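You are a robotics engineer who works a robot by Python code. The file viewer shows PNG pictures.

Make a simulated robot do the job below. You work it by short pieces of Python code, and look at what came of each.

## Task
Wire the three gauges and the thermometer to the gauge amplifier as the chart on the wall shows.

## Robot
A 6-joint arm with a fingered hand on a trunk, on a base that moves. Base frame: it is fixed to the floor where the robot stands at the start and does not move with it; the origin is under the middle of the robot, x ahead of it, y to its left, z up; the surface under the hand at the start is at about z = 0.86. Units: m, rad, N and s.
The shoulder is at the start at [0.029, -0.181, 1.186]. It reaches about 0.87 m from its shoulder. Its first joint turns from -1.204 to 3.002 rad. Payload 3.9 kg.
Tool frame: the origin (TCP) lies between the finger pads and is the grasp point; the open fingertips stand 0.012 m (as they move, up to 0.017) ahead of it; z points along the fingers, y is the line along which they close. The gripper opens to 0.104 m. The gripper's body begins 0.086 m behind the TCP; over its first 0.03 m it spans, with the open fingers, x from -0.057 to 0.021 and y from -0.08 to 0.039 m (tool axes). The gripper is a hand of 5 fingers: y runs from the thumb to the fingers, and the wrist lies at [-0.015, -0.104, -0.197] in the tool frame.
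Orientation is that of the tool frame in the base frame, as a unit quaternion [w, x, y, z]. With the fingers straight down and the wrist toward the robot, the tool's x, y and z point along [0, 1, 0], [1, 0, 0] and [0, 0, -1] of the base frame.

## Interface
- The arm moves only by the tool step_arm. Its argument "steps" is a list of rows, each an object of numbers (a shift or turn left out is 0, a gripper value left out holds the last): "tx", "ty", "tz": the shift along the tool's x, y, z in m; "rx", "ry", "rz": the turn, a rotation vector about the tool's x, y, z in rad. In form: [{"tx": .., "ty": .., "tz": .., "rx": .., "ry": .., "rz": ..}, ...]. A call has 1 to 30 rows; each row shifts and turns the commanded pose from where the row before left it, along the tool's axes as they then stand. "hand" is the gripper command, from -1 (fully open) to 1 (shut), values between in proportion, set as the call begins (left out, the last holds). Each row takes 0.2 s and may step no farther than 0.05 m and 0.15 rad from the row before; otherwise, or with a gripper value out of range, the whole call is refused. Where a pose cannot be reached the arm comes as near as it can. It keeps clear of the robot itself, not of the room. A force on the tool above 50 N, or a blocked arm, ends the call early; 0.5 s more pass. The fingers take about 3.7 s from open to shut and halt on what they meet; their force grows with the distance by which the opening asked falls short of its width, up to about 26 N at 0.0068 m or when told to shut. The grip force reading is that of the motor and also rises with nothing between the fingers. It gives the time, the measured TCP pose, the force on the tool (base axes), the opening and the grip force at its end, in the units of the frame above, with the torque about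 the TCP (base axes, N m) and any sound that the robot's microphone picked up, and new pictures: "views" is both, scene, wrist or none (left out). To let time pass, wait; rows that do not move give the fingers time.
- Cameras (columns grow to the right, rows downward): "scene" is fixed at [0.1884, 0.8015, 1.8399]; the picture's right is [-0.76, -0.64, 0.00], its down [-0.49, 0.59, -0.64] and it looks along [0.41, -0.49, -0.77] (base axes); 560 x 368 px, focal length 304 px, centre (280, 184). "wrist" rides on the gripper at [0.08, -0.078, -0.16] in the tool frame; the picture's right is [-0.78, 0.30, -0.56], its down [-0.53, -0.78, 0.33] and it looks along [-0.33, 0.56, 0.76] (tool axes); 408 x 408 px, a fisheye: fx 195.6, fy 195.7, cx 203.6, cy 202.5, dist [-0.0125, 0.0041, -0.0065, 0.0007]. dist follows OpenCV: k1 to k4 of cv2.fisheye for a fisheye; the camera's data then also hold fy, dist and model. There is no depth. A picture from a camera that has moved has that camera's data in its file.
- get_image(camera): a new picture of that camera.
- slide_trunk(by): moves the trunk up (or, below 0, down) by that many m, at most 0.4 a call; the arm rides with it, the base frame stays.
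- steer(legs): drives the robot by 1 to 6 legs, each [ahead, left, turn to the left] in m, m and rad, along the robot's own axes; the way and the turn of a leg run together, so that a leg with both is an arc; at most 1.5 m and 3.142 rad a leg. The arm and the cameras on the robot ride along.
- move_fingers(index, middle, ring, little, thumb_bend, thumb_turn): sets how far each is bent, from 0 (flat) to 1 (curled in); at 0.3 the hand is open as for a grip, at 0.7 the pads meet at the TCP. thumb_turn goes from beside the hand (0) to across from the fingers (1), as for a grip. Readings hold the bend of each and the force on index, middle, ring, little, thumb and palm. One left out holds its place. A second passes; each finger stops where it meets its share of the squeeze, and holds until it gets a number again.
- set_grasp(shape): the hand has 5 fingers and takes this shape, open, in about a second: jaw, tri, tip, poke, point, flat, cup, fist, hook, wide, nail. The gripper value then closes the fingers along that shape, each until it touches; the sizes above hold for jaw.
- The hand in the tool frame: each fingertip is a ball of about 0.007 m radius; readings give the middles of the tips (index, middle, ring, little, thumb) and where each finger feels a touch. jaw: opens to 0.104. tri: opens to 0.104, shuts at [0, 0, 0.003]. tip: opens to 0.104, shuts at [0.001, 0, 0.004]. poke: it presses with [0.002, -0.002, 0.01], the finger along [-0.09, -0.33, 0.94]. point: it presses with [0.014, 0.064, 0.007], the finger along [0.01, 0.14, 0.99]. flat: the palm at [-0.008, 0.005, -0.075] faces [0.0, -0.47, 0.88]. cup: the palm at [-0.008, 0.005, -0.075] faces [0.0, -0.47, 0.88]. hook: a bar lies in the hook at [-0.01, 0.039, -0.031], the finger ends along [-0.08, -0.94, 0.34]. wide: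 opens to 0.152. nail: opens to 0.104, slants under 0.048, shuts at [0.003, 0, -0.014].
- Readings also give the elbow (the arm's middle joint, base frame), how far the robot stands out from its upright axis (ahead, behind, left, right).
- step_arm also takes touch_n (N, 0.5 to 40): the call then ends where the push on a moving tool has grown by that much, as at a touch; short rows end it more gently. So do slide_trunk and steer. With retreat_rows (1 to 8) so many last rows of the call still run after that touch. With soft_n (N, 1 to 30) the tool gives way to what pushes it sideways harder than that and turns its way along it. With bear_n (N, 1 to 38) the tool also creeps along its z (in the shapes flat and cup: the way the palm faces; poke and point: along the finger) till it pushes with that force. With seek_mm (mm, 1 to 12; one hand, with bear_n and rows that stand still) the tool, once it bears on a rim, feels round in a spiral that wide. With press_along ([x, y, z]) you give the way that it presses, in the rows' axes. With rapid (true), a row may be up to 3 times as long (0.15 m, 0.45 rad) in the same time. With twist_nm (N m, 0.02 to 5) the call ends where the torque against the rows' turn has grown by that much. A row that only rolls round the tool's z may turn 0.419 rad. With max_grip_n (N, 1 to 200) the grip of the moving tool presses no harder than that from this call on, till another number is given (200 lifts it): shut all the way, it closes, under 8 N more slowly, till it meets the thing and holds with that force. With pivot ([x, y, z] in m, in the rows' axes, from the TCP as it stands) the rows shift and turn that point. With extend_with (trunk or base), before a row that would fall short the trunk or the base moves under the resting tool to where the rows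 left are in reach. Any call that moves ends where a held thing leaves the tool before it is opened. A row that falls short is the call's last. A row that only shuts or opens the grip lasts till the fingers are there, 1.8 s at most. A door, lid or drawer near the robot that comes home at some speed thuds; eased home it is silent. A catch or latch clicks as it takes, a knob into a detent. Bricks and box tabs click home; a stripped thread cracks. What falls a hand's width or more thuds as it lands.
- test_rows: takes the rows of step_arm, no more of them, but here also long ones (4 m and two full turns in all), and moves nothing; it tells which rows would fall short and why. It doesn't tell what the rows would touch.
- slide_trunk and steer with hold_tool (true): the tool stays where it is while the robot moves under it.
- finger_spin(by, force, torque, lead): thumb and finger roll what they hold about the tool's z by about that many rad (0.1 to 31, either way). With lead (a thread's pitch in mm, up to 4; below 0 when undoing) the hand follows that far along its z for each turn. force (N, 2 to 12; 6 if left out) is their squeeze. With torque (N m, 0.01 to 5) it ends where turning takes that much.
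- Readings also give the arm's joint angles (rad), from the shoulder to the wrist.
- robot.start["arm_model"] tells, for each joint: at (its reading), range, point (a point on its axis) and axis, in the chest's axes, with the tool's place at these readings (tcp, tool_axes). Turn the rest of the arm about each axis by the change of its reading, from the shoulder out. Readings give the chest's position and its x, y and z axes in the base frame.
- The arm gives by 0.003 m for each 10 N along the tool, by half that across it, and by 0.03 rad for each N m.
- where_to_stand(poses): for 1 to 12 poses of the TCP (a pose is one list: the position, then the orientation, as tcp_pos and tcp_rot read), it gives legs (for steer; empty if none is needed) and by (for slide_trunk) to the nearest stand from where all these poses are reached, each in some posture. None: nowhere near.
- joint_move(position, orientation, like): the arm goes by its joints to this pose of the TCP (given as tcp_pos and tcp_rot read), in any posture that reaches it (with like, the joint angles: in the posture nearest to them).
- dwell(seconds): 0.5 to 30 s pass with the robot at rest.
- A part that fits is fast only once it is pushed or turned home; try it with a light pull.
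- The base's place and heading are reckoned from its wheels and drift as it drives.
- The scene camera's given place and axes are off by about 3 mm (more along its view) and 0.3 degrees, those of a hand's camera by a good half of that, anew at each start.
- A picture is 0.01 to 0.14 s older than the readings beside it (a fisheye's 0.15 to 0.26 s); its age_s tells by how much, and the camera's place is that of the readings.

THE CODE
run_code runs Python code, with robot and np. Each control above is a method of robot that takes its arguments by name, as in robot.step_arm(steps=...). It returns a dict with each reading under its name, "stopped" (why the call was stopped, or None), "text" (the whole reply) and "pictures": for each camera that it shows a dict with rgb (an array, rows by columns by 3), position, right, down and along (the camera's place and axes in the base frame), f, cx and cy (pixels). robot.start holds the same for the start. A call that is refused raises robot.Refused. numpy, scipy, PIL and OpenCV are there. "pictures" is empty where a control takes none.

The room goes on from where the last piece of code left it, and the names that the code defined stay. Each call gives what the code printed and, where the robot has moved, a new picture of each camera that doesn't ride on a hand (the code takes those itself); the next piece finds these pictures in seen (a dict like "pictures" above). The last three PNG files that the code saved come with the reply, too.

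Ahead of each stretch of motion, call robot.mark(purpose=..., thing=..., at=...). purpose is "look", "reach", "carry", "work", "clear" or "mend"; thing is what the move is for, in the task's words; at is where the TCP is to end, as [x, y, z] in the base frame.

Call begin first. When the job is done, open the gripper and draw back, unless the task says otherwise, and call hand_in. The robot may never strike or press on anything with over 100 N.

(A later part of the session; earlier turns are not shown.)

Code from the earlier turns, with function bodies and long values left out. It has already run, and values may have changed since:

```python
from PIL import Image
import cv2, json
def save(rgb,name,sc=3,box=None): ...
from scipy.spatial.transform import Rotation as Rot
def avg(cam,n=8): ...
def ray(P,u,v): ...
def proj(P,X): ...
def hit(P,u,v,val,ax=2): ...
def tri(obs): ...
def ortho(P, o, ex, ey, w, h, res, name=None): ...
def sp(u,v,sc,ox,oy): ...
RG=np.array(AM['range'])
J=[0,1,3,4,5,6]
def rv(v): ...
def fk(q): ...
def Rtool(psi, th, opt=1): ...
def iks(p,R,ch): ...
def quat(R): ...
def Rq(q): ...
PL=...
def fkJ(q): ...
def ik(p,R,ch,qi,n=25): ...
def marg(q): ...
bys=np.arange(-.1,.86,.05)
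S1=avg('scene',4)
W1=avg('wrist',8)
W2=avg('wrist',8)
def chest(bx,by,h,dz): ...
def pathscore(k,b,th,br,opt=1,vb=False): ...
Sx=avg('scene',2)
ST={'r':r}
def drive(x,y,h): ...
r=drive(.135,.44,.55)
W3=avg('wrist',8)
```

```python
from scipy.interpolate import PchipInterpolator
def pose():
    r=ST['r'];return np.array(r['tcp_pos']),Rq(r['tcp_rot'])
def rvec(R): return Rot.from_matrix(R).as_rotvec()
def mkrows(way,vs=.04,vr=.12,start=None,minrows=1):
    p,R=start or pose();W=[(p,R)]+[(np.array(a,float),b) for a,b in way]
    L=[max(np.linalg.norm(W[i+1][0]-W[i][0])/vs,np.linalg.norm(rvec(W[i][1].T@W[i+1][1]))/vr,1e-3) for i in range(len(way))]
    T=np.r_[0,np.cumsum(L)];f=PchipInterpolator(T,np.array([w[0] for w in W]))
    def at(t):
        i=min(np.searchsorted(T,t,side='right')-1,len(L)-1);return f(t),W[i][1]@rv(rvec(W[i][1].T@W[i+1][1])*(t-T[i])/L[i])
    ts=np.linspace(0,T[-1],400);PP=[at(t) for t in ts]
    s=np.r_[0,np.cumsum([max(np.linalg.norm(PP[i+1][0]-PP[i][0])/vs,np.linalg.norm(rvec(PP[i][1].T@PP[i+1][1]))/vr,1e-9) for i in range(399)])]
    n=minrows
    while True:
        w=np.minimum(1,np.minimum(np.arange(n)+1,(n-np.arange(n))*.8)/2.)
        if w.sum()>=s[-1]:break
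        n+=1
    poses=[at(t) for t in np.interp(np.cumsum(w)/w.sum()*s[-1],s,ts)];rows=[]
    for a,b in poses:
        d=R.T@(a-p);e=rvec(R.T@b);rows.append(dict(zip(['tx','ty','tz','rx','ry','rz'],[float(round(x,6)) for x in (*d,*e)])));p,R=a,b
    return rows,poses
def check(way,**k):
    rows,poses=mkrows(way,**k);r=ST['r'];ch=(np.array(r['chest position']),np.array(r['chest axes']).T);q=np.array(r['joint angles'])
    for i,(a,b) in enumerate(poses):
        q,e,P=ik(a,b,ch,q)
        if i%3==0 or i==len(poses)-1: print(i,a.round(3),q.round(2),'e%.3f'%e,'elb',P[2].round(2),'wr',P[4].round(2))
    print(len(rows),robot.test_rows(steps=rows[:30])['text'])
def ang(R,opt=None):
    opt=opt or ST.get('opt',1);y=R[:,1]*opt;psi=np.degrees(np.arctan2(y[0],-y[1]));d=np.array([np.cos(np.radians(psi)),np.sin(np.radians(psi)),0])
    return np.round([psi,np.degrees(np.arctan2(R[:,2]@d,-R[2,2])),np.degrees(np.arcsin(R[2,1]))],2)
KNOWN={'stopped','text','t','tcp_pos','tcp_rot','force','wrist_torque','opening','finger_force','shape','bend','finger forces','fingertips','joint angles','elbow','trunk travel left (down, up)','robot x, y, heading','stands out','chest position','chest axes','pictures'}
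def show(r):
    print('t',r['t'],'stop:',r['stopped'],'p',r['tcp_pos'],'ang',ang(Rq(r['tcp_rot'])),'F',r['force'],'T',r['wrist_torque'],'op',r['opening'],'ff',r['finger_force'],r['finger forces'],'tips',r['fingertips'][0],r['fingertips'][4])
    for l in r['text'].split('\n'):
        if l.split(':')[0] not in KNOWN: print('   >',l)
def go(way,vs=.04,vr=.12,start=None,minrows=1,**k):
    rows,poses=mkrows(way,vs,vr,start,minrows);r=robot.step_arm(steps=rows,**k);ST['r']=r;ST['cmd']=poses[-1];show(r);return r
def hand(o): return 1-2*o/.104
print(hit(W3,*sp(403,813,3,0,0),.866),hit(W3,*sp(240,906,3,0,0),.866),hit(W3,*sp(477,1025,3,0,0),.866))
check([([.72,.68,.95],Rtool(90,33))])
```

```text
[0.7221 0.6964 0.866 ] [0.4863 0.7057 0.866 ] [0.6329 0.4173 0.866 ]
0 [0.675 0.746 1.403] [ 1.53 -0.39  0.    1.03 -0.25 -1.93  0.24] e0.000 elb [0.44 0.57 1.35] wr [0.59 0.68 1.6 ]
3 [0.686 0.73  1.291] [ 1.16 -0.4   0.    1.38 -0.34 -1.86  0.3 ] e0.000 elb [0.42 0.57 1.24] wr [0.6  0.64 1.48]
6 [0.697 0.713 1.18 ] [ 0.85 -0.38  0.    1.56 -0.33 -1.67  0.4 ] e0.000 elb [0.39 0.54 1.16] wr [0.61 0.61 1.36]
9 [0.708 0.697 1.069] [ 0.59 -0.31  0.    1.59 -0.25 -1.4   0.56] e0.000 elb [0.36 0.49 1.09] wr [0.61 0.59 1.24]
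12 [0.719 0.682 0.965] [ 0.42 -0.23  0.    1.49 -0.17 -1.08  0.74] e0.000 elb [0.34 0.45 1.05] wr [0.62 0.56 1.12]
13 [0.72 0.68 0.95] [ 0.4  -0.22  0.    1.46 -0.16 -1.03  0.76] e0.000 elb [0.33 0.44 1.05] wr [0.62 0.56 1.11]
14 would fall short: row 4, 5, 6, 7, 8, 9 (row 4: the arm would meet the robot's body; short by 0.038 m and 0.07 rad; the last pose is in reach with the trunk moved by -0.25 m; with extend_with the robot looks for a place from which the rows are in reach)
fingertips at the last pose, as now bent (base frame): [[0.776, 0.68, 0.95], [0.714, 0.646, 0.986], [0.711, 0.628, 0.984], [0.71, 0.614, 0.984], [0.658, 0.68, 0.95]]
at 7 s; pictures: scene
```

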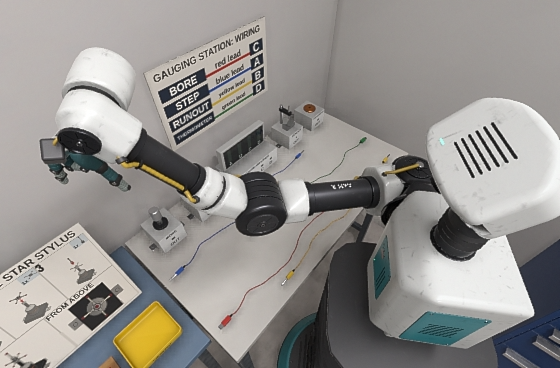

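```python
p,R=pose()
way=[([.70,.66,1.30],Rtool(108,12)),([.72,.68,.95],Rtool(90,33))]
check(way)
check(way+[([.722,.693,.868],Rtool(90,33)),([.70,.62,.93],Rtool(60,33)),([.73,.468,.905],Rtool(0,33)),([.80,.468,.905],Rtool(0,33))],vs=.1,vr=.3)
```

```text
0 [0.676 0.735 1.409] [ 1.54 -0.37  0.    1.05 -0.24 -1.96  0.23] e0.000 elb [0.44 0.57 1.36] wr [0.6  0.67 1.61]
3 [0.696 0.665 1.326] [ 1.22 -0.27  0.    1.48 -0.24 -2.04  0.29] e0.000 elb [0.46 0.54 1.25] wr [0.62 0.58 1.52]
6 [0.708 0.66  1.216] [ 0.91 -0.26  0.    1.66 -0.22 -1.85  0.42] e0.000 elb [0.43 0.52 1.16] wr [0.62 0.56 1.4 ]
9 [0.716 0.664 1.105] [ 0.64 -0.24  0.    1.69 -0.18 -1.55  0.55] e0.000 elb [0.38 0.48 1.1 ] wr [0.62 0.56 1.28]
12 [0.72  0.674 0.994] [ 0.45 -0.22  0.    1.56 -0.16 -1.19  0.7 ] e0.000 elb [0.34 0.45 1.06] wr [0.62 0.56 1.16]
14 [0.72 0.68 0.95] [ 0.4  -0.22  0.    1.46 -0.16 -1.03  0.76] e0.000 elb [0.33 0.44 1.05] wr [0.62 0.56 1.11]
15 would fall short: row 3, 4, 12, 13, 14, 15 (row 3: joint 5 at its end (1 is at the shoulder); short by 0.037 m and 0.07 rad; the last pose is in reach with the trunk moved by -0.25 m; with extend_with the robot looks for a place from which the rows are in reach)
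fingertips at the last pose, as now bent (base frame): [[0.776, 0.681, 0.951], [0.714, 0.646, 0.987], [0.711, 0.629, 0.985], [0.71, 0.615, 0.984], [0.658, 0.681, 0.95]]
0 [0.682 0.715 1.39 ] [ 1.45 -0.35  0.    1.18 -0.26 -2.    0.23] e0.000 elb [0.45 0.56 1.33] wr [0.6  0.64 1.59]
3 [0.713 0.666 1.131] [ 0.7  -0.26  0.    1.69 -0.21 -1.63  0.51] e0.000 elb [0.39 0.49 1.11] wr [0.62 0.56 1.31]
6 [0.722 0.692 0.869] [ 0.4  -0.21  0.    1.17 -0.25 -0.74  0.9 ] e0.000 elb [0.33 0.44 1.05] wr [0.61 0.58 1.03]
9 [0.703 0.556 0.923] [ 0.21 -0.29  0.    1.49 -0.93 -1.15  1.75] e0.000 elb [0.27 0.43 1.03] wr [0.54 0.56 1.08]
12 [0.763 0.468 0.905] [ 0.48 -0.12  0.    1.04 -0.94 -1.53  2.42] e0.000 elb [0.37 0.43 1.06] wr [0.64 0.57 1.06]
13 [0.8   0.468 0.905] [ 0.6  -0.07  0.    0.85 -0.9  -1.47  2.46] e0.000 elb [0.41 0.43 1.08] wr [0.68 0.57 1.06]
14 would fall short: row 2, 5, 6, 7, 8, 9, 10, 11, 12, 13, 14 (row 2: joint 5 at its end (1 is at the shoulder); short by 0.078 m and 0.157 rad; another posture of the arm reaches the last pose; with extend_with the robot looks for a place from which the rows are in reach)
fingertips at the last pose, as now bent (base frame): [[0.8, 0.41, 0.905], [0.765, 0.471, 0.941], [0.747, 0.474, 0.939], [0.734, 0.475, 0.939], [0.799, 0.528, 0.905]]
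at 7 s; pictures: scene
```

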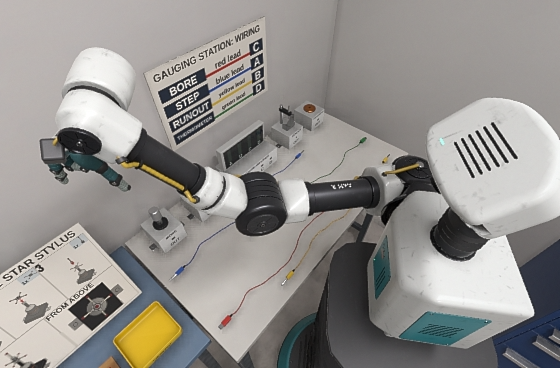

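```python
import re
def curch():
    r=ST['r'];return (np.array(r['chest position']),np.array(r['chest axes']).T)
def fkw(q,ch):
    a,b,_,_=fkJ(q);u,s,vt=np.linalg.svd(ch[1]@b);return ch[1]@a+ch[0],u@vt
def rows_of(poses,start=None):
    p,R=start or pose();rows=[]
    for a,b in poses:
        d=R.T@(a-p);e=rvec(R.T@b);rows.append(dict(zip(['tx','ty','tz','rx','ry','rz'],[float(x) for x in (*d,*e)])));p,R=a,b
    return rows
qn=np.array(ST['r']['joint angles'])
for q1 in (-.2,0,.2,.4,.6,.8):
  for q4 in (1.0,1.7):
    qa=np.array([1.3,.6,0,1.2,-.2,-1.4,.5]);qb=np.array([q1,.6,0,q4,-.2,-1.,.7])
    qs=[qn+(qa-qn)*s for s in np.linspace(0,1,7)[1:]]+[qa+(qb-qa)*s for s in np.linspace(0,1,7)[1:]]
    q2s=np.linspace(.5,-.35,18)
    for q2 in q2s: q=qb.copy();q[1]=q2;qs.append(q)
    t=robot.test_rows(steps=rows_of([fkw(q,curch()) for q in qs]))['text'].split('\n')[0]
    m=re.search(r'row (\d+)',t)
    print(q1,q4,qs[int(m.group(1))-1][:2].round(2) if m else None,t[:150])
```

```text
-0.2 1.0 [-0.2  0. ] would fall short: row 23, 24, 25, 26, 27, 28, 29, 30 (row 23: the arm would meet the robot's body; short by 0.037 m and 0.052 rad; no clear posture re
-0.2 1.7 [-0.2  0. ] would fall short: row 23, 24, 25, 26, 27, 28, 29, 30 (row 23: the arm would meet the robot's body; short by 0.008 m and 0.017 rad; no clear posture re
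0 1.0 [0. 0.] would fall short: row 23, 24, 25, 26, 27, 28, 29, 30 (row 23: the arm would meet the robot's body; short by 0.006 m and 0.0 rad; no clear posture reac
0 1.7 [ 0.   -0.05] would fall short: row 24, 25, 26, 27, 28, 29, 30 (row 24: the arm would meet the robot's body; short by 0.024 m and 0.052 rad; no clear posture reache
0.2 1.0 [ 0.2 -0.2] would fall short: row 27, 28, 29, 30 (row 27: the arm would meet the robot's body; short by 0.024 m and 0.035 rad; no clear posture reaches the last p
0.2 1.7 [ 0.2 -0.2] would fall short: row 27, 28, 29, 30 (row 27: the arm would meet the robot's body; short by 0.016 m and 0.035 rad; no clear posture reaches the last p
0.4 1.0 [ 0.4 -0.2] would fall short: row 27, 28, 29, 30 (row 27: the arm would meet the robot's body; short by 0.016 m and 0.017 rad; no clear posture reaches the last p
0.4 1.7 [ 0.4 -0.2] would fall short: row 27, 28, 29, 30 (row 27: the arm would meet the robot's body; short by 0.008 m and 0.017 rad; no clear posture reaches the last p
0.6 1.0 [ 0.6  -0.25] would fall short: row 28, 29, 30 (row 28: the arm would meet the robot's body; short by 0.007 m and 0.017 rad; no clear posture reaches the last pose 
0.6 1.7 [ 0.6 -0.3] would fall short: row 29, 30 (row 29: the arm would meet the robot's body; short by 0.027 m and 0.052 rad; the last pose is in reach with the trunk mo
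0.8 1.0 [ 0.8 -0.3] would fall short: row 29, 30 (row 29: the arm would meet the robot's body; short by 0.004 m and 0.0 rad; no clear posture reaches the last pose from h
0.8 1.7 [ 0.8  -0.35] would fall short: row 30 (row 30: the arm would meet the robot's body; short by 0.024 m and 0.052 rad; the last pose is in reach with the trunk moved
at 7 s; pictures: scene
```

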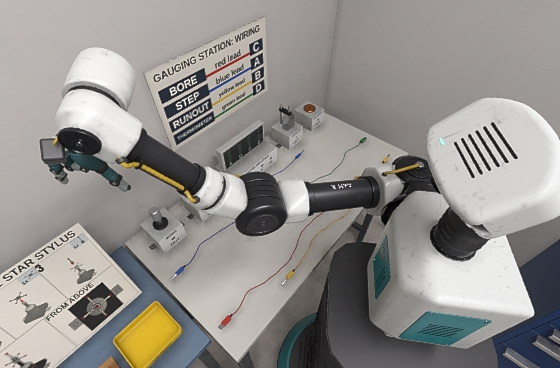

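```python
def marg(q):
    lo=RG[:,0].copy();lo[3]=.55;lo[1]=np.interp(q[0],[-.2,0,.2,.4,.6,.8,1.2],[.05,.02,-.15,-.16,-.22,-.27,-.35])
    return min(np.min(np.minimum(q[J]-lo[J],RG[J,1]-q[J])),abs(q[5])-.15)
def pathscore(k,b,th,opt=1,vb=False):
    p,psi,sy=PL[k];ch=chest(*b)
    q=[.8,.5,0,1,-.7,-1.1,1.9] if opt>0 else [.8,.5,0,1,.9,-.9,-1.7]
    m=9;a=np.array([.73,sy,.905]);c=np.array([*p,.905])
    for x,s in [([.805,sy,.905],0)]+[((1-s)*a+s*c,s) for s in (0,.33,.66,1)]+[([*p,.868],1)]:
        q,e,P=ik(x,Rtool(psi*s,th,opt),ch,q,25)
        if e>1e-3:return -1
        m=min(m,marg(q),(P[2][2]-(.95))*4)
        if vb:print(q.round(2),P[2].round(2),P[4].round(2))
    return m
print('          ',' '.join('%5.2f'%b for b in bys))
for h in (.4,.55,.7,.85):
  print('h',h)
  for k in PL:
    opt=1 if k[-1]=='L' else -1
    print('%10s'%k,' '.join(('%5.2f'%v if v>0 else '    .') for v in [pathscore(k,(min(.14,.40-np.sqrt(max(0,.31**2-(.70-by)**2)),.40-np.sqrt(max(0,.31**2-(-.28-by)**2))),by,h,.15),33,opt) for by in bys]))
```

```text
-0.10 -0.05  0.00  0.05  0.10  0.15  0.20  0.25  0.30  0.35  0.40  0.45  0.50  0.55  0.60  0.65  0.70  0.75  0.80  0.85
h 0.4
     blueL     .     .     .     .     .     .     .     .     .     .     .     .     .     .  0.09  0.23  0.29  0.32  0.38  0.47
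     blueR     .     .     .     .     .     .  0.08  0.21  0.29  0.34  0.43  0.54  0.38  0.29     .     .     .     .     .     .
    greenL     .     .     .     .     .     .     .     .     .     .  0.01  0.18  0.34  0.48  0.23     .     .     .     .     .
    greenR     .  0.07  0.26  0.23     .     .     .     .     .     .     .     .     .     .     .     .     .     .     .     .
      redL     .     .     .     .     .     .     .     .     .     .     .     .     .     .     .     .     .     .  0.06  0.21
      redR     .     .     .     .     .     .     .     .  0.24  0.26     .     .     .     .     .     .     .     .     .     .
      yelL     .     .     .     .     .     .     .     .     .     .     .     .     .  0.10  0.19     .     .     .     .     .
      yelR     .     .     .  0.10  0.20     .     .     .     .     .     .     .     .     .     .     .     .     .     .     .
h 0.55
     blueL     .     .     .     .     .     .     .     .     .     .     .     .     .  0.06  0.20  0.28  0.34  0.41  0.51  0.33
     blueR     .     .     .     .  0.03  0.14  0.21  0.29  0.36  0.48  0.41  0.14     .     .     .     .     .     .     .     .
    greenL     .     .     .     .     .     .     .     .     .  0.01  0.17  0.37  0.34     .     .     .     .     .     .     .
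    greenR  0.06  0.25     .     .     .     .     .     .     .     .     .     .     .     .     .     .     .     .     .     .
      redL     .     .     .     .     .     .     .     .     .     .     .     .     .     .     .     .     .  0.10  0.24     .
      redR     .     .     .     .     .     .     .  0.12  0.24     .     .     .     .     .     .     .     .     .     .     .
      yelL     .     .     .     .     .     .     .     .     .     .     .     .     .  0.14     .     .     .     .     .     .
      yelR     .     .     .  0.20     .     .     .     .     .     .     .     .     .     .     .     .     .     .     .     .
h 0.7
     blueL     .     .     .     .     .     .     .     .     .     .     .  0.04  0.06  0.14  0.29  0.36  0.44  0.33  0.11     .
     blueR     .     .  0.03  0.10  0.17  0.22  0.31  0.39  0.54     .     .     .     .     .     .     .     .     .     .     .
    greenL     .     .     .     .     .     .     .     .  0.02  0.18  0.22     .     .     .     .     .     .     .     .     .
    greenR     .     .     .     .     .     .     .     .     .     .     .     .     .     .     .     .     .     .     .     .
      redL     .     .     .     .     .     .     .     .     .     .     .     .     .     .     .     .  0.13  0.26     .     .
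      redR     .     .     .     .     .     .  0.01  0.21     .     .     .     .     .     .     .     .     .     .     .     .
      yelL     .     .     .     .     .     .     .     .     .     .     .     .     .     .     .     .     .     .     .     .
      yelR     .     .  0.03     .     .     .     .     .     .     .     .     .     .     .     .     .     .     .     .     .
h 0.85
     blueL     .     .     .     .     .     .     .     .  0.02  0.06  0.12  0.12  0.15  0.21  0.26  0.25  0.06     .     .     .
     blueR     .  0.11  0.19  0.23  0.26  0.33  0.44     .     .     .     .     .     .     .     .     .     .     .     .     .
    greenL     .     .     .     .     .     .     .  0.05  0.20     .     .     .     .     .     .     .     .     .     .     .
    greenR     .     .     .     .     .     .     .     .     .     .     .     .     .     .     .     .     .     .     .     .
      redL     .     .     .     .     .     .     .     .     .     .     .     .     .     .     .  0.09  0.26     .     .     .
      redR     .     .     .     .     .     .  0.10     .     .     .     .     .     .     .     .     .     .     .     .     .
      yelL     .     .     .     .     .     .     .     .     .     .     .     .     .     .     .     .     .     .     .     .
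      yelR     .     .     .     .     .     .     .     .     .     .     .     .     .     .     .     .     .     .     .     .
at 7 s; pictures: none, as the robot has not moved
```

```python
def bxmax(by): return min(.145,.405-np.sqrt(max(0,.31**2-max(0,abs(.718-by)-.02)**2)),.405-np.sqrt(max(0,.31**2-(-.275-by)**2)))
for h in (.1,.2,.3,.4):
  for by in (.58,.62,.66,.70,.74):
    print(h,by,round(bxmax(by),3),[round(float(pathscore(k,(bxmax(by),by-.008,h,.15),33,1 if k[-1]=='L' else -1)),2) for k in ('blueL','blueR','greenL','yelL')])
```

```text
0.1 0.58 0.118 [-1.0, -1.0, -1.0, 0.03]
0.1 0.62 0.105 [-1.0, -1.0, -1.0, -1.0]
0.1 0.66 0.097 [-1.0, -1.0, -1.0, -1.0]
0.1 0.7 0.095 [-1.0, -1.0, -1.0, -1.0]
0.1 0.74 0.095 [-1.0, -1.0, -1.0, -1.0]
0.2 0.58 0.118 [-0.17, -1.0, 0.11, 0.13]
0.2 0.62 0.105 [-0.08, -1.0, -1.0, 0.13]
0.2 0.66 0.097 [0.02, -1.0, -1.0, -0.05]
0.2 0.7 0.095 [0.07, -1.0, -1.0, -1.0]
0.2 0.74 0.095 [0.1, -1.0, -1.0, -1.0]
0.3 0.58 0.118 [-0.08, -1.0, 0.27, 0.13]
0.3 0.62 0.105 [0.02, -1.0, -0.01, 0.2]
0.3 0.66 0.097 [0.12, -1.0, -1.0, -1.0]
0.3 0.7 0.095 [0.22, -1.0, -1.0, -1.0]
0.3 0.74 0.095 [0.26, -1.0, -1.0, -1.0]
0.4 0.58 0.118 [0.01, 0.1, 0.4, 0.14]
0.4 0.62 0.105 [0.12, -1.0, 0.17, 0.14]
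0.4 0.66 0.097 [0.23, -1.0, -1.0, -1.0]
0.4 0.7 0.095 [0.28, -1.0, -1.0, -1.0]
0.4 0.74 0.095 [0.3, -1.0, -1.0, -1.0]
at 7 s; pictures: none, as the robot has not moved
```

```python
print(pathscore('blueL',(.103,.615,.52,.15),33,1,True))
r=drive(.103,.62,.52);show(r);print(r['robot x, y, heading'])
way=[([.68,.74,1.25],Rtool(106,18)),([.72,.68,.95],Rtool(90,33))]
check(way)
check(way+[([.722,.693,.868],Rtool(90,33)),([.70,.62,.93],Rtool(60,33)),([.73,.468,.905],Rtool(0,33)),([.80,.468,.905],Rtool(0,33))],vs=.1,vr=.3)
```

```text
[ 0.47  0.22  0.    1.04 -0.64 -1.38  2.29] [0.39 0.49 1.06] [0.68 0.56 1.06]
[ 0.23  0.18  0.    1.4  -0.66 -1.51  2.26] [0.32 0.46 1.03] [0.61 0.56 1.06]
[ 0.13  0.13  0.    1.56 -0.57 -1.21  1.86] [0.29 0.46 1.02] [0.57 0.57 1.06]
[ 0.13  0.12  0.    1.62 -0.26 -0.99  1.34] [0.29 0.46 1.02] [0.58 0.56 1.06]
[ 0.26  0.15  0.    1.54  0.25 -0.97  0.69] [0.32 0.48 1.03] [0.62 0.57 1.06]
[ 0.25  0.14  0.    1.43  0.26 -0.86  0.66] [0.32 0.48 1.03] [0.62 0.57 1.03]
0.21641741909796386
t 8.9 stop: None p [0.6429, 0.9005, 1.4226] ang [120.     0.2   -0.11] F [-0.6, -0.4, 0.6] T [0.0, 0.0, -0.01] op 0.0983 ff 0.1 [0.0, 0.0, 0.0, 0.1, 0.1, 0.0] tips [-0.0002, 0.058, 0.0019] [-0.0004, -0.0604, 0.0017]
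[0.0968, 0.6198, 0.523]
0 [0.646 0.885 1.412] [ 1.54 -0.37  0.    1.06 -0.24 -1.98  0.22] e0.000 elb [0.41 0.73 1.36] wr [0.56 0.82 1.61]
3 [0.663 0.801 1.34 ] [ 1.24 -0.23  0.    1.53 -0.16 -2.1   0.24] e0.000 elb [0.43 0.69 1.26] wr [0.58 0.72 1.53]
6 [0.68  0.739 1.248] [ 0.93 -0.03  0.    1.82  0.08 -2.05  0.43] e0.000 elb [0.44 0.62 1.16] wr [0.6  0.64 1.43]
9 [0.697 0.705 1.142] [ 0.61  0.13  0.    1.93  0.23 -1.77  0.6 ] e0.000 elb [0.41 0.54 1.09] wr [0.61 0.6  1.32]
12 [0.711 0.685 1.032] [ 0.35  0.21  0.    1.85  0.28 -1.39  0.71] e0.000 elb [0.36 0.48 1.04] wr [0.61 0.57 1.2 ]
15 [0.72 0.68 0.95] [ 0.25  0.21  0.    1.69  0.28 -1.1   0.74] e0.000 elb [0.33 0.46 1.03] wr [0.62 0.56 1.11]
16 would fall short: row 2, 3, 4, 5, 6 (row 2: joint 5 at its end (1 is at the shoulder); short by 0.015 m and 0.017 rad; another posture of the arm reaches the last pose; with extend_with the robot looks for a place from which the rows are in reach)
fingertips at the last pose, as now bent (base frame): [[0.777, 0.681, 0.95], [0.715, 0.647, 0.986], [0.712, 0.629, 0.984], [0.711, 0.615, 0.983], [0.659, 0.681, 0.95]]
0 [0.65  0.862 1.394] [ 1.45 -0.34  0.    1.21 -0.24 -2.02  0.21] e0.000 elb [0.42 0.72 1.33] wr [0.57 0.79 1.59]
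3 [0.696 0.711 1.159] [ 0.67  0.1   0.    1.91  0.2  -1.82  0.57] e0.000 elb [0.41 0.55 1.1 ] wr [0.61 0.6  1.33]
6 [0.722 0.692 0.874] [ 0.25  0.15  0.    1.46  0.26 -0.88  0.67] e0.000 elb [0.32 0.48 1.03] wr [0.62 0.57 1.03]
9 [0.702 0.563 0.924] [ 0.06  0.13  0.    1.74 -0.46 -1.19  1.64] e0.000 elb [0.26 0.46 1.01] wr [0.54 0.56 1.08]
12 [0.761 0.468 0.905] [ 0.34  0.2   0.    1.25 -0.64 -1.46  2.27] e0.000 elb [0.35 0.48 1.04] wr [0.64 0.57 1.06]
13 [0.8   0.468 0.905] [ 0.46  0.21  0.    1.05 -0.64 -1.38  2.29] e0.000 elb [0.38 0.49 1.06] wr [0.68 0.57 1.06]
14 would fall short: row 1, 2, 3, 4 (row 1: joint 5 at its end (1 is at the shoulder); short by 0.007 m and 0.017 rad; another posture of the arm reaches the last pose; with extend_with the robot looks for a place from which the rows are in reach)
fingertips at the last pose, as now bent (base frame): [[0.8, 0.41, 0.906], [0.766, 0.472, 0.942], [0.748, 0.475, 0.94], [0.734, 0.476, 0.939], [0.8, 0.528, 0.905]]
at 9 s; pictures: scene
```

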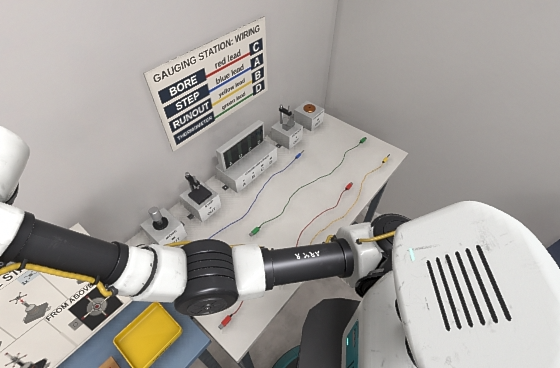

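```python
def ok(way,**k):
    t=robot.test_rows(steps=mkrows(way,**k)[0])['text'].split('\n')[0];print(t);return 'fall short' not in t
way=[([.66,.83,1.25],Rtool(106,18)),([.72,.68,.95],Rtool(90,33))]
if ok(way):
    robot.mark(purpose='reach',thing='blue lead, left plug',at=[0.722,0.693,0.868])
    go(way,hand=hand(.034))
    W4=avg('wrist',10);save(W4['rgb'],'w.png',3)
```

```text
every row is in reach
t 13.0 stop: None p [0.7177, 0.6789, 0.9508] ang [90.13 32.95  0.12] F [-0.3, -0.5, 0.6] T [0.02, -0.02, -0.03] op 0.0343 ff 0.1 [0.1, 0.0, 0.1, 0.1, 0.1, 0.1] tips [-0.0003, 0.0224, 0.004] [0.0, -0.0252, 0.0028]
   > joints allow a turn about the tool's z of: [1.92, -2.269]
at 13 s; pictures: scene, w.png
```

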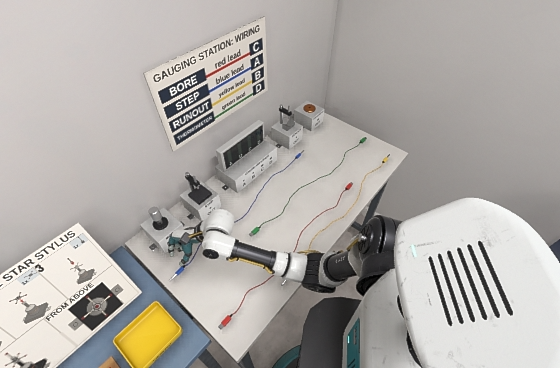

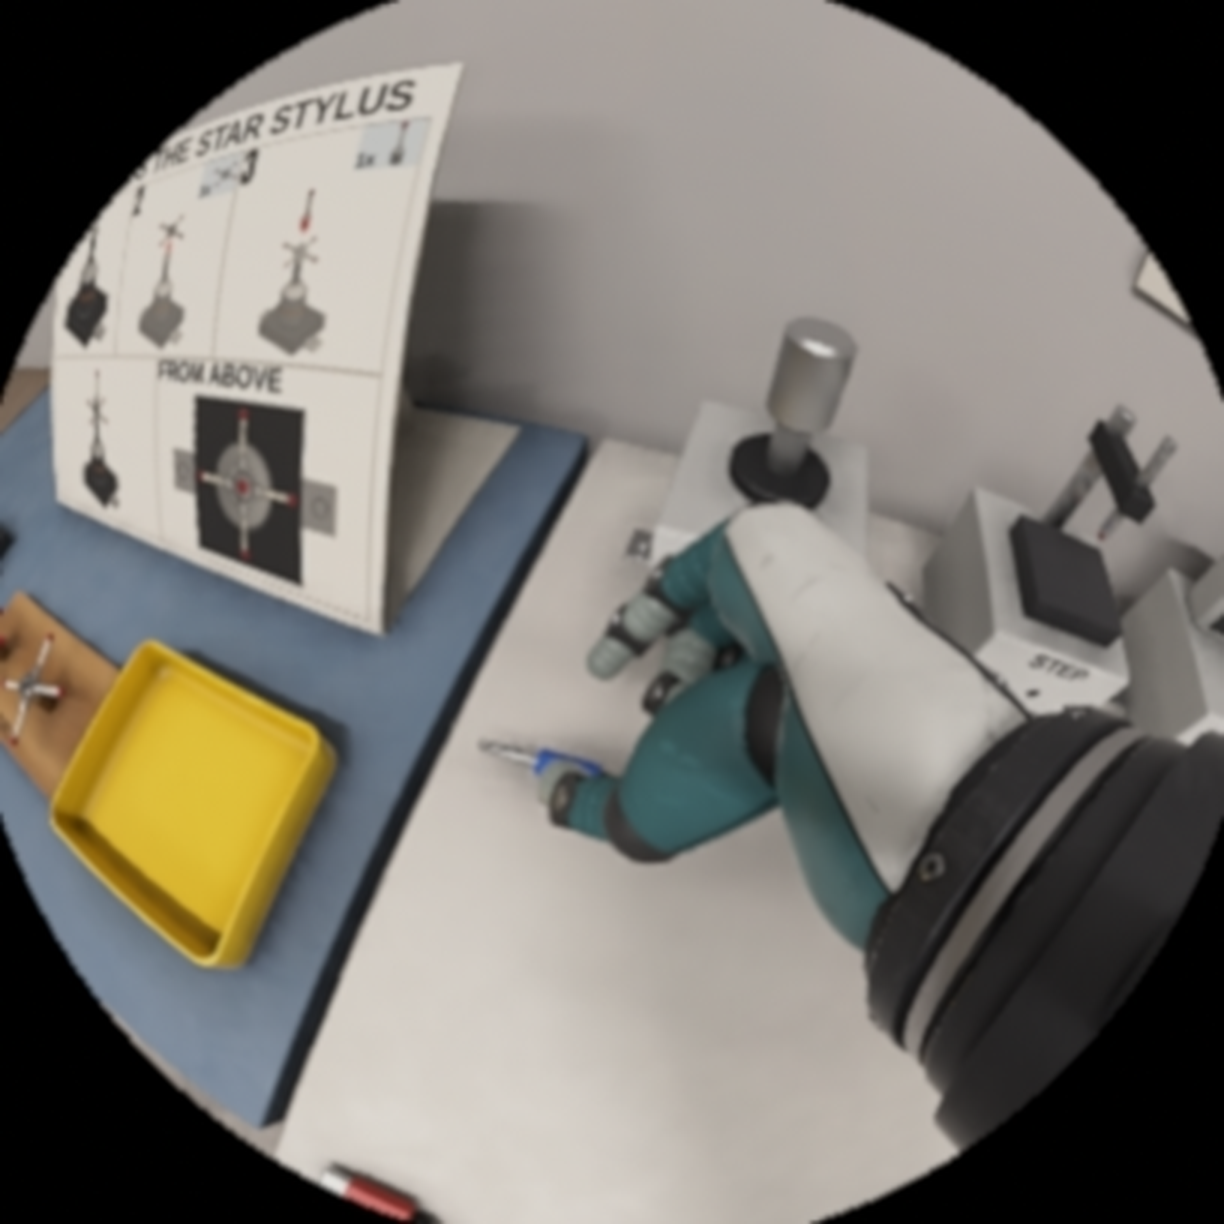

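```python
def top(P,c,z,wx=.04,wy=.08,res=.0001,name=None,gain=1.15):
    c=np.round(np.array(c[:2])/.005)*.005
    im=ortho(P,[c[0]+wx/2,c[1]+wy/2,z],[0,-1,0],[-1,0,0],wy,wx,res);im=np.clip(im*gain,0,255).astype(np.uint8)
    for y in np.arange(np.ceil((c[1]-wy/2)*100),(c[1]+wy/2)*100+.01)/100:
        u=int(round((c[1]+wy/2-y)/res));cv2.putText(im,'%.2f'%y,(u-15,12),0,.4,(255,0,255))
        for x in np.arange(np.ceil((c[0]-wx/2)*100),(c[0]+wx/2)*100+.01)/100:
            v=int(round((c[0]+wx/2-x)/res));cv2.drawMarker(im,(u,v),(255,0,255),0,7);cv2.putText(im,'%.2f'%x,(0,v),0,.4,(255,0,255))
    if name:Image.fromarray(im).save(name)
    return im
def face(P,y0,x=.815,z0=.9,wy=.08,wz=.08,res=.00015,name=None,gain=1.15):
    im=ortho(P,[x,y0+wy/2,z0+wz/2],[0,-1,0],[0,0,-1],wy,wz,res);im=np.clip(im*gain,0,255).astype(np.uint8)
    for y in np.arange(np.ceil((y0-wy/2)*100),(y0+wy/2)*100+.01)/100:
        u=int(round((y0+wy/2-y)/res));cv2.putText(im,'%.2f'%y,(u-15,12),0,.4,(255,0,255))
        for z in np.arange(np.ceil((z0-wz/2)*100),(z0+wz/2)*100+.01)/100:
            v=int(round((z0+wz/2-z)/res));cv2.drawMarker(im,(u,v),(255,0,255),0,7);cv2.putText(im,'%.2f'%z,(0,v),0,.4,(255,0,255))
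    if name:Image.fromarray(im).save(name)
    return im
top(W4,[.72,.71],.865,name='o.png',wy=.1)
save(W4['rgb'],'w.png',12,(150,200,240,290))
save(W4['rgb'],'w2.png',14,(100,380,160,408))
```

```text
at 13 s; pictures: o.png, w.png, w2.png
```

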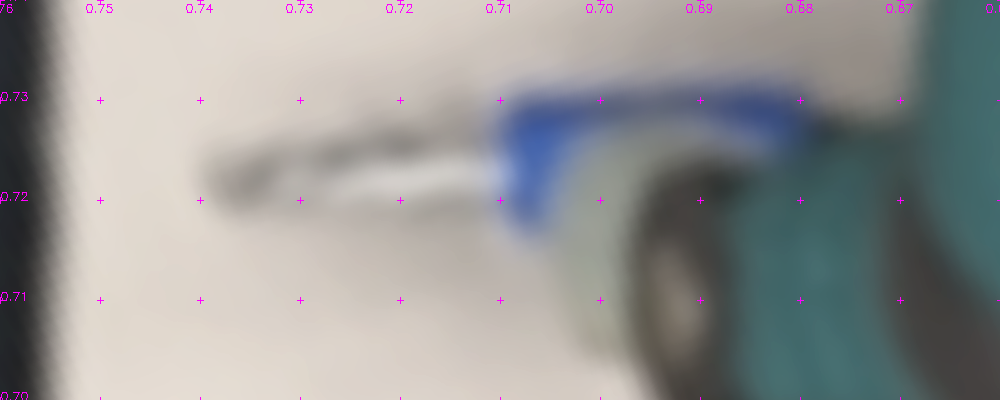

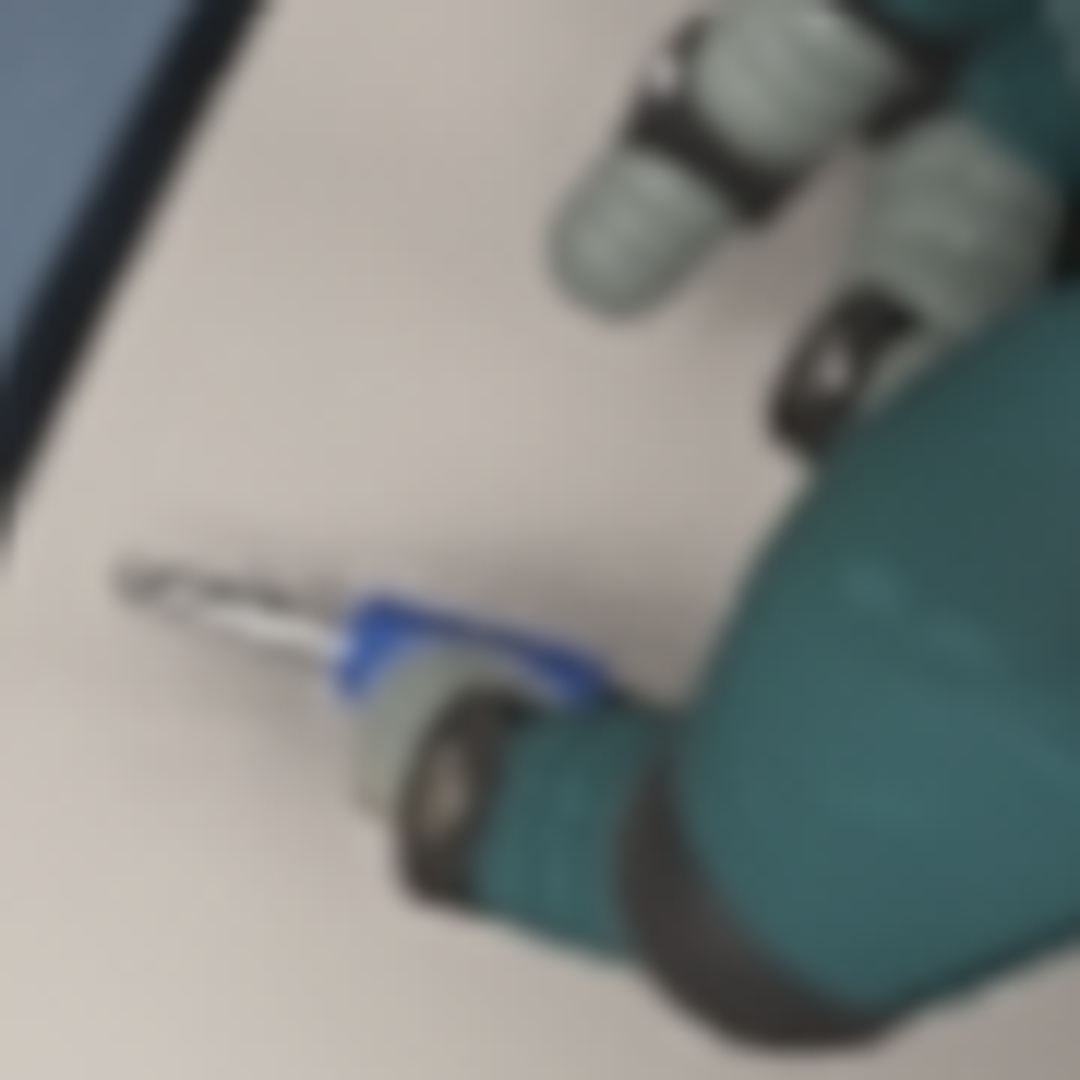

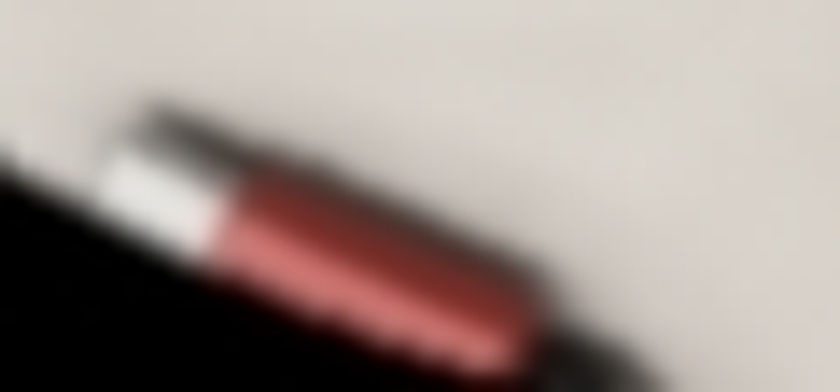

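```python
GP=np.array([0,-.001,.0035])
def tcp_for(g,R): return np.array(g)-R@GP
R=Rtool(92,33)
go([(tcp_for([.7235,.692,.883],R),R)],vs=.025)
W5=avg('wrist',10);top(W5,[.72,.71],.865,name='o.png',wy=.1);save(W5['rgb'],'w.png',12,(140,190,230,280));save(W5['rgb'],'w2.png',3)
```

```text
t 14.3 stop: None p [0.7252, 0.6917, 0.8879] ang [91.94 33.03 -0.27] F [-1.1, 0.8, 0.1] T [0.0, 0.03, -0.01] op 0.0343 ff 0.1 [0.0, 0.0, 0.0, 0.0, 0.0, 0.0] tips [-0.0003, 0.0224, 0.004] [0.0, -0.0252, 0.0028]
   > joints allow a turn about the tool's z of: [2.094, -1.571]
at 14 s; pictures: scene, o.png, w.png, w2.png
```

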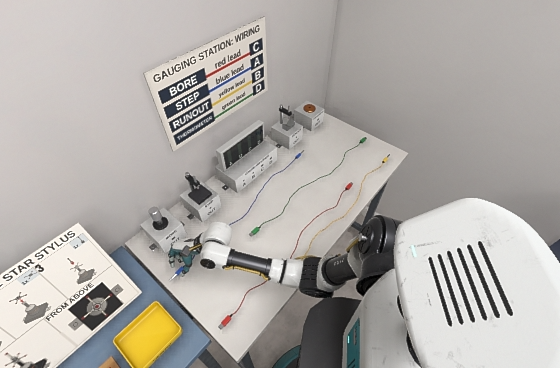

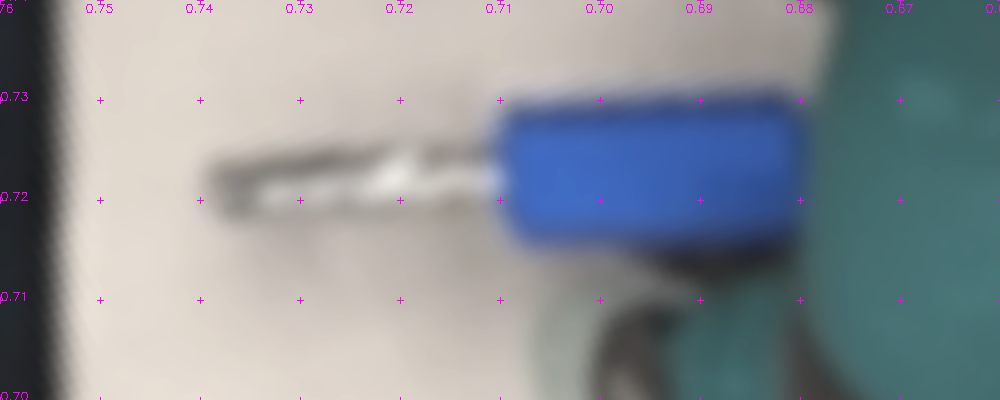

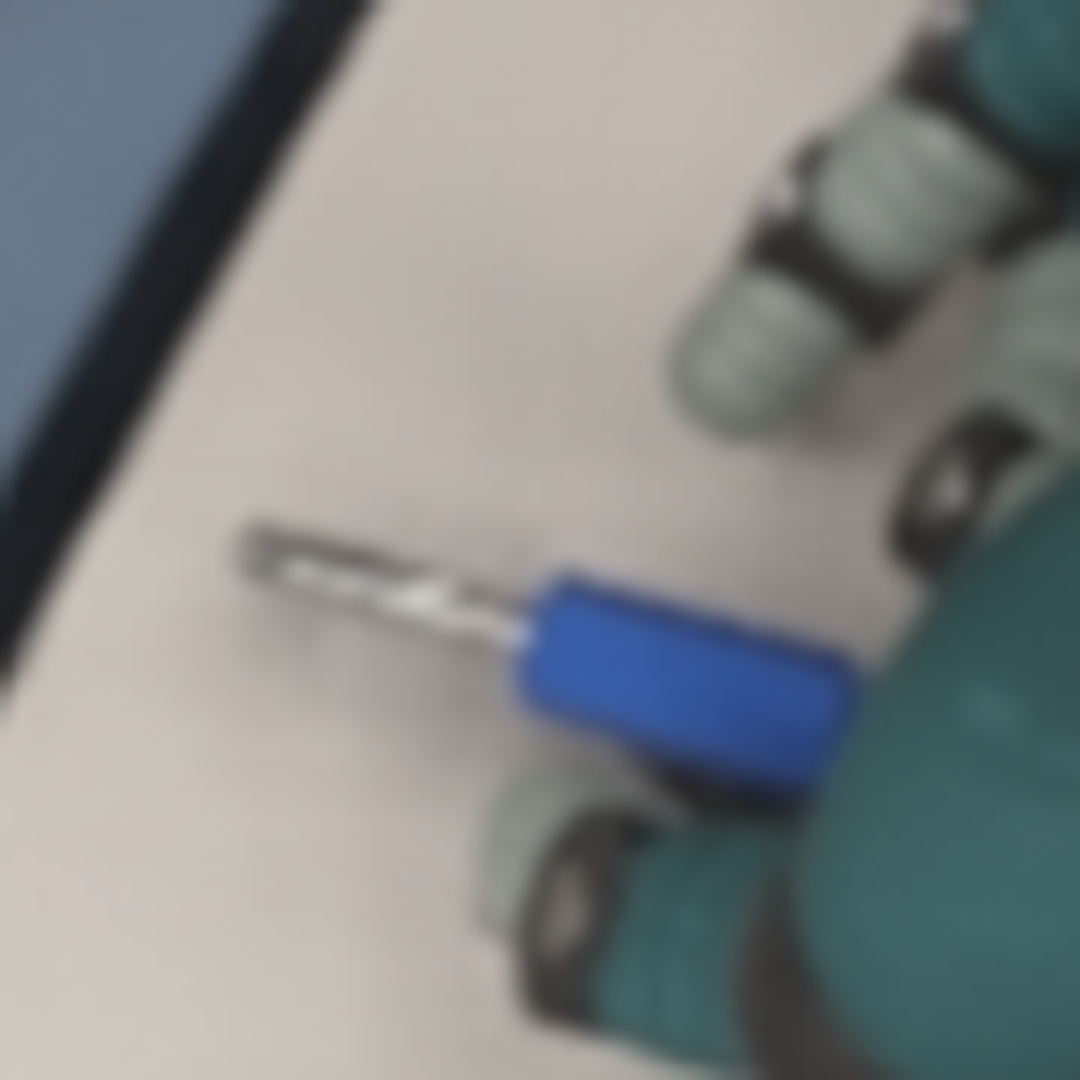

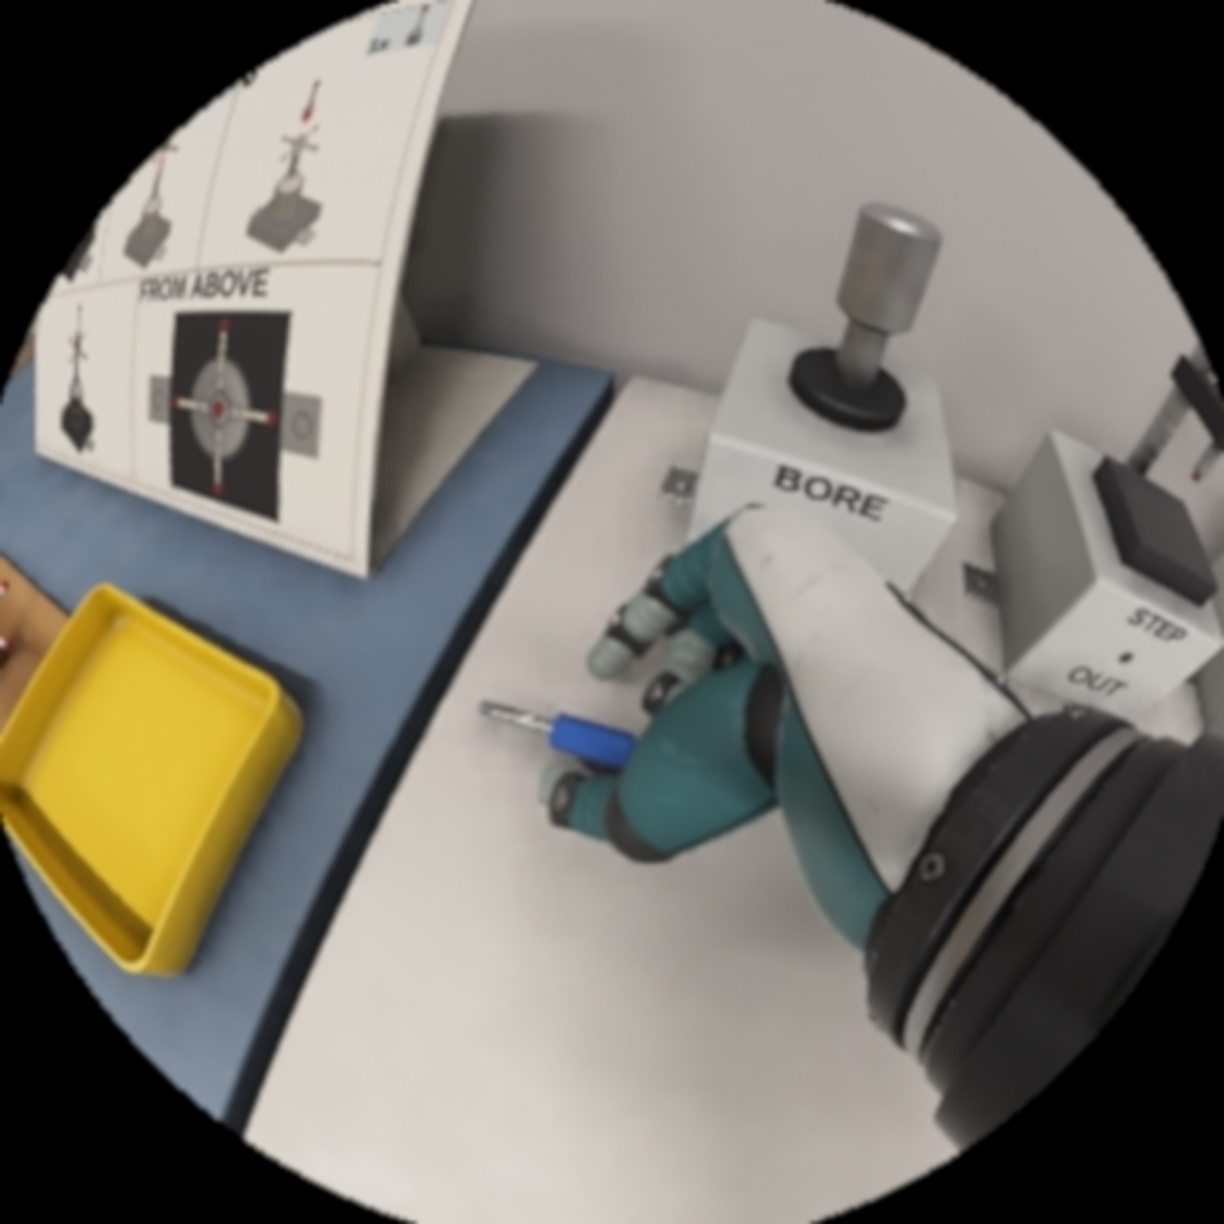

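```python
R=Rtool(92,33)
r=go([(tcp_for([.7232,.692,.860],R),R)],vs=.003,touch_n=2)
W6=avg('wrist',10);top(W6,[.72,.71],.865,name='o.png',wy=.1);save(W6['rgb'],'w.png',12,(140,190,230,280))
```

```text
t 16.3 stop: stopped in row 8: the force on the tool changed by as much as was asked; the commanded pose now lies on the row's line, as far along as the tool got p [0.725, 0.6898, 0.8725] ang [92.02 33.05 -0.25] F [0.0, -0.7, 1.0] T [-0.01, 0.01, -0.03] op 0.0337 ff 0.2 [0.0, 0.0, 0.0, 0.0, 1.4, 0.1] tips [-0.0001, 0.0235, 0.0042] [0.0, -0.0252, 0.0028]
   > touch: [-, -, -, -, [-0.0052, -0.0269, 0.0119]]
   > joints allow a turn about the tool's z of: [1.92, -1.396]
   > stopped in row 8: the force on the tool changed by as much as was asked; the commanded pose now lies on the row's line, as far along as the tool got
at 16 s; pictures: scene, o.png, w.png
```

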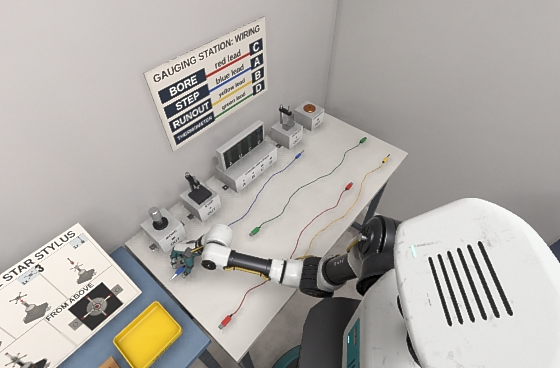

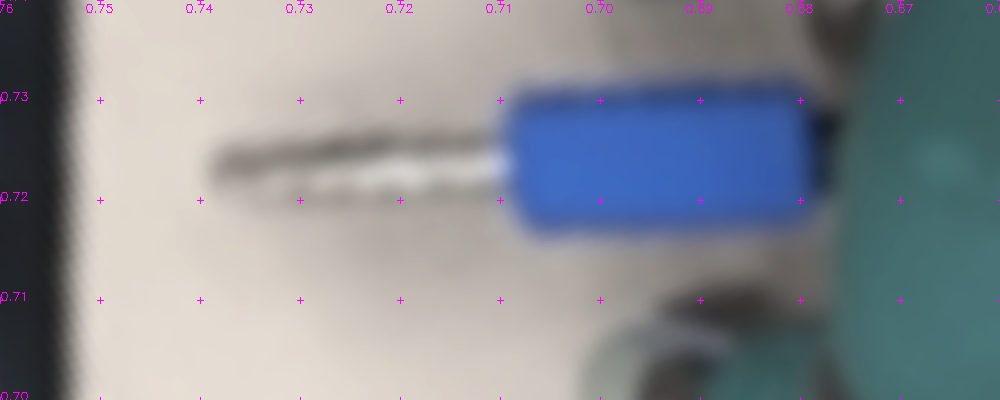

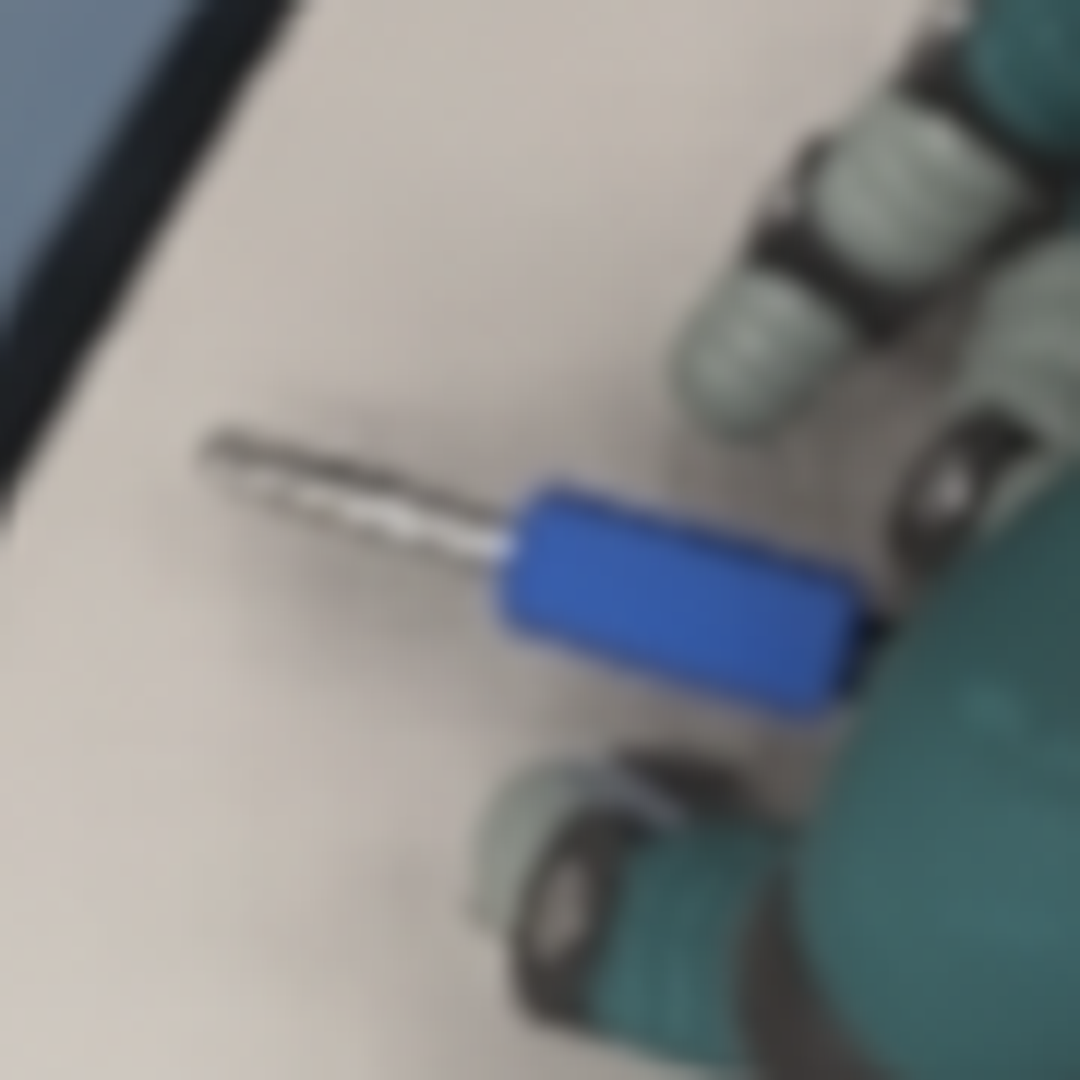

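```python
def still(n=1,**k):
    r=robot.step_arm(steps=[{'tx':0.}]*n,**k);ST['r']=r;show(r);return r
r=still(1,hand=1)
W7=avg('wrist',10);top(W7,[.72,.71],.8662,name='o.png',wy=.1,wx=.06);save(W7['rgb'],'w.png',12,(140,190,230,280))
```

```text
t 18.2 stop: None p [0.7242, 0.6904, 0.8717] ang [92.02 33.05 -0.25] F [0.8, 0.0, 1.0] T [0.0, -0.02, -0.01] op 0.0099 ff 11.9 [10.0, 0.0, 0.0, 0.0, 10.6, 0.1] tips [0.001, 0.0106, 0.0038] [0.0004, -0.0111, 0.0026]
   > mean force: [-0.19, -0.04, 1.18]
   > touch: [[0.0005, 0.0073, 0.0047], -, -, -, [0.0, -0.0063, 0.0041]]
   > joints allow a turn about the tool's z of: [1.92, -1.396]
at 18 s; pictures: scene, o.png, w.png
```

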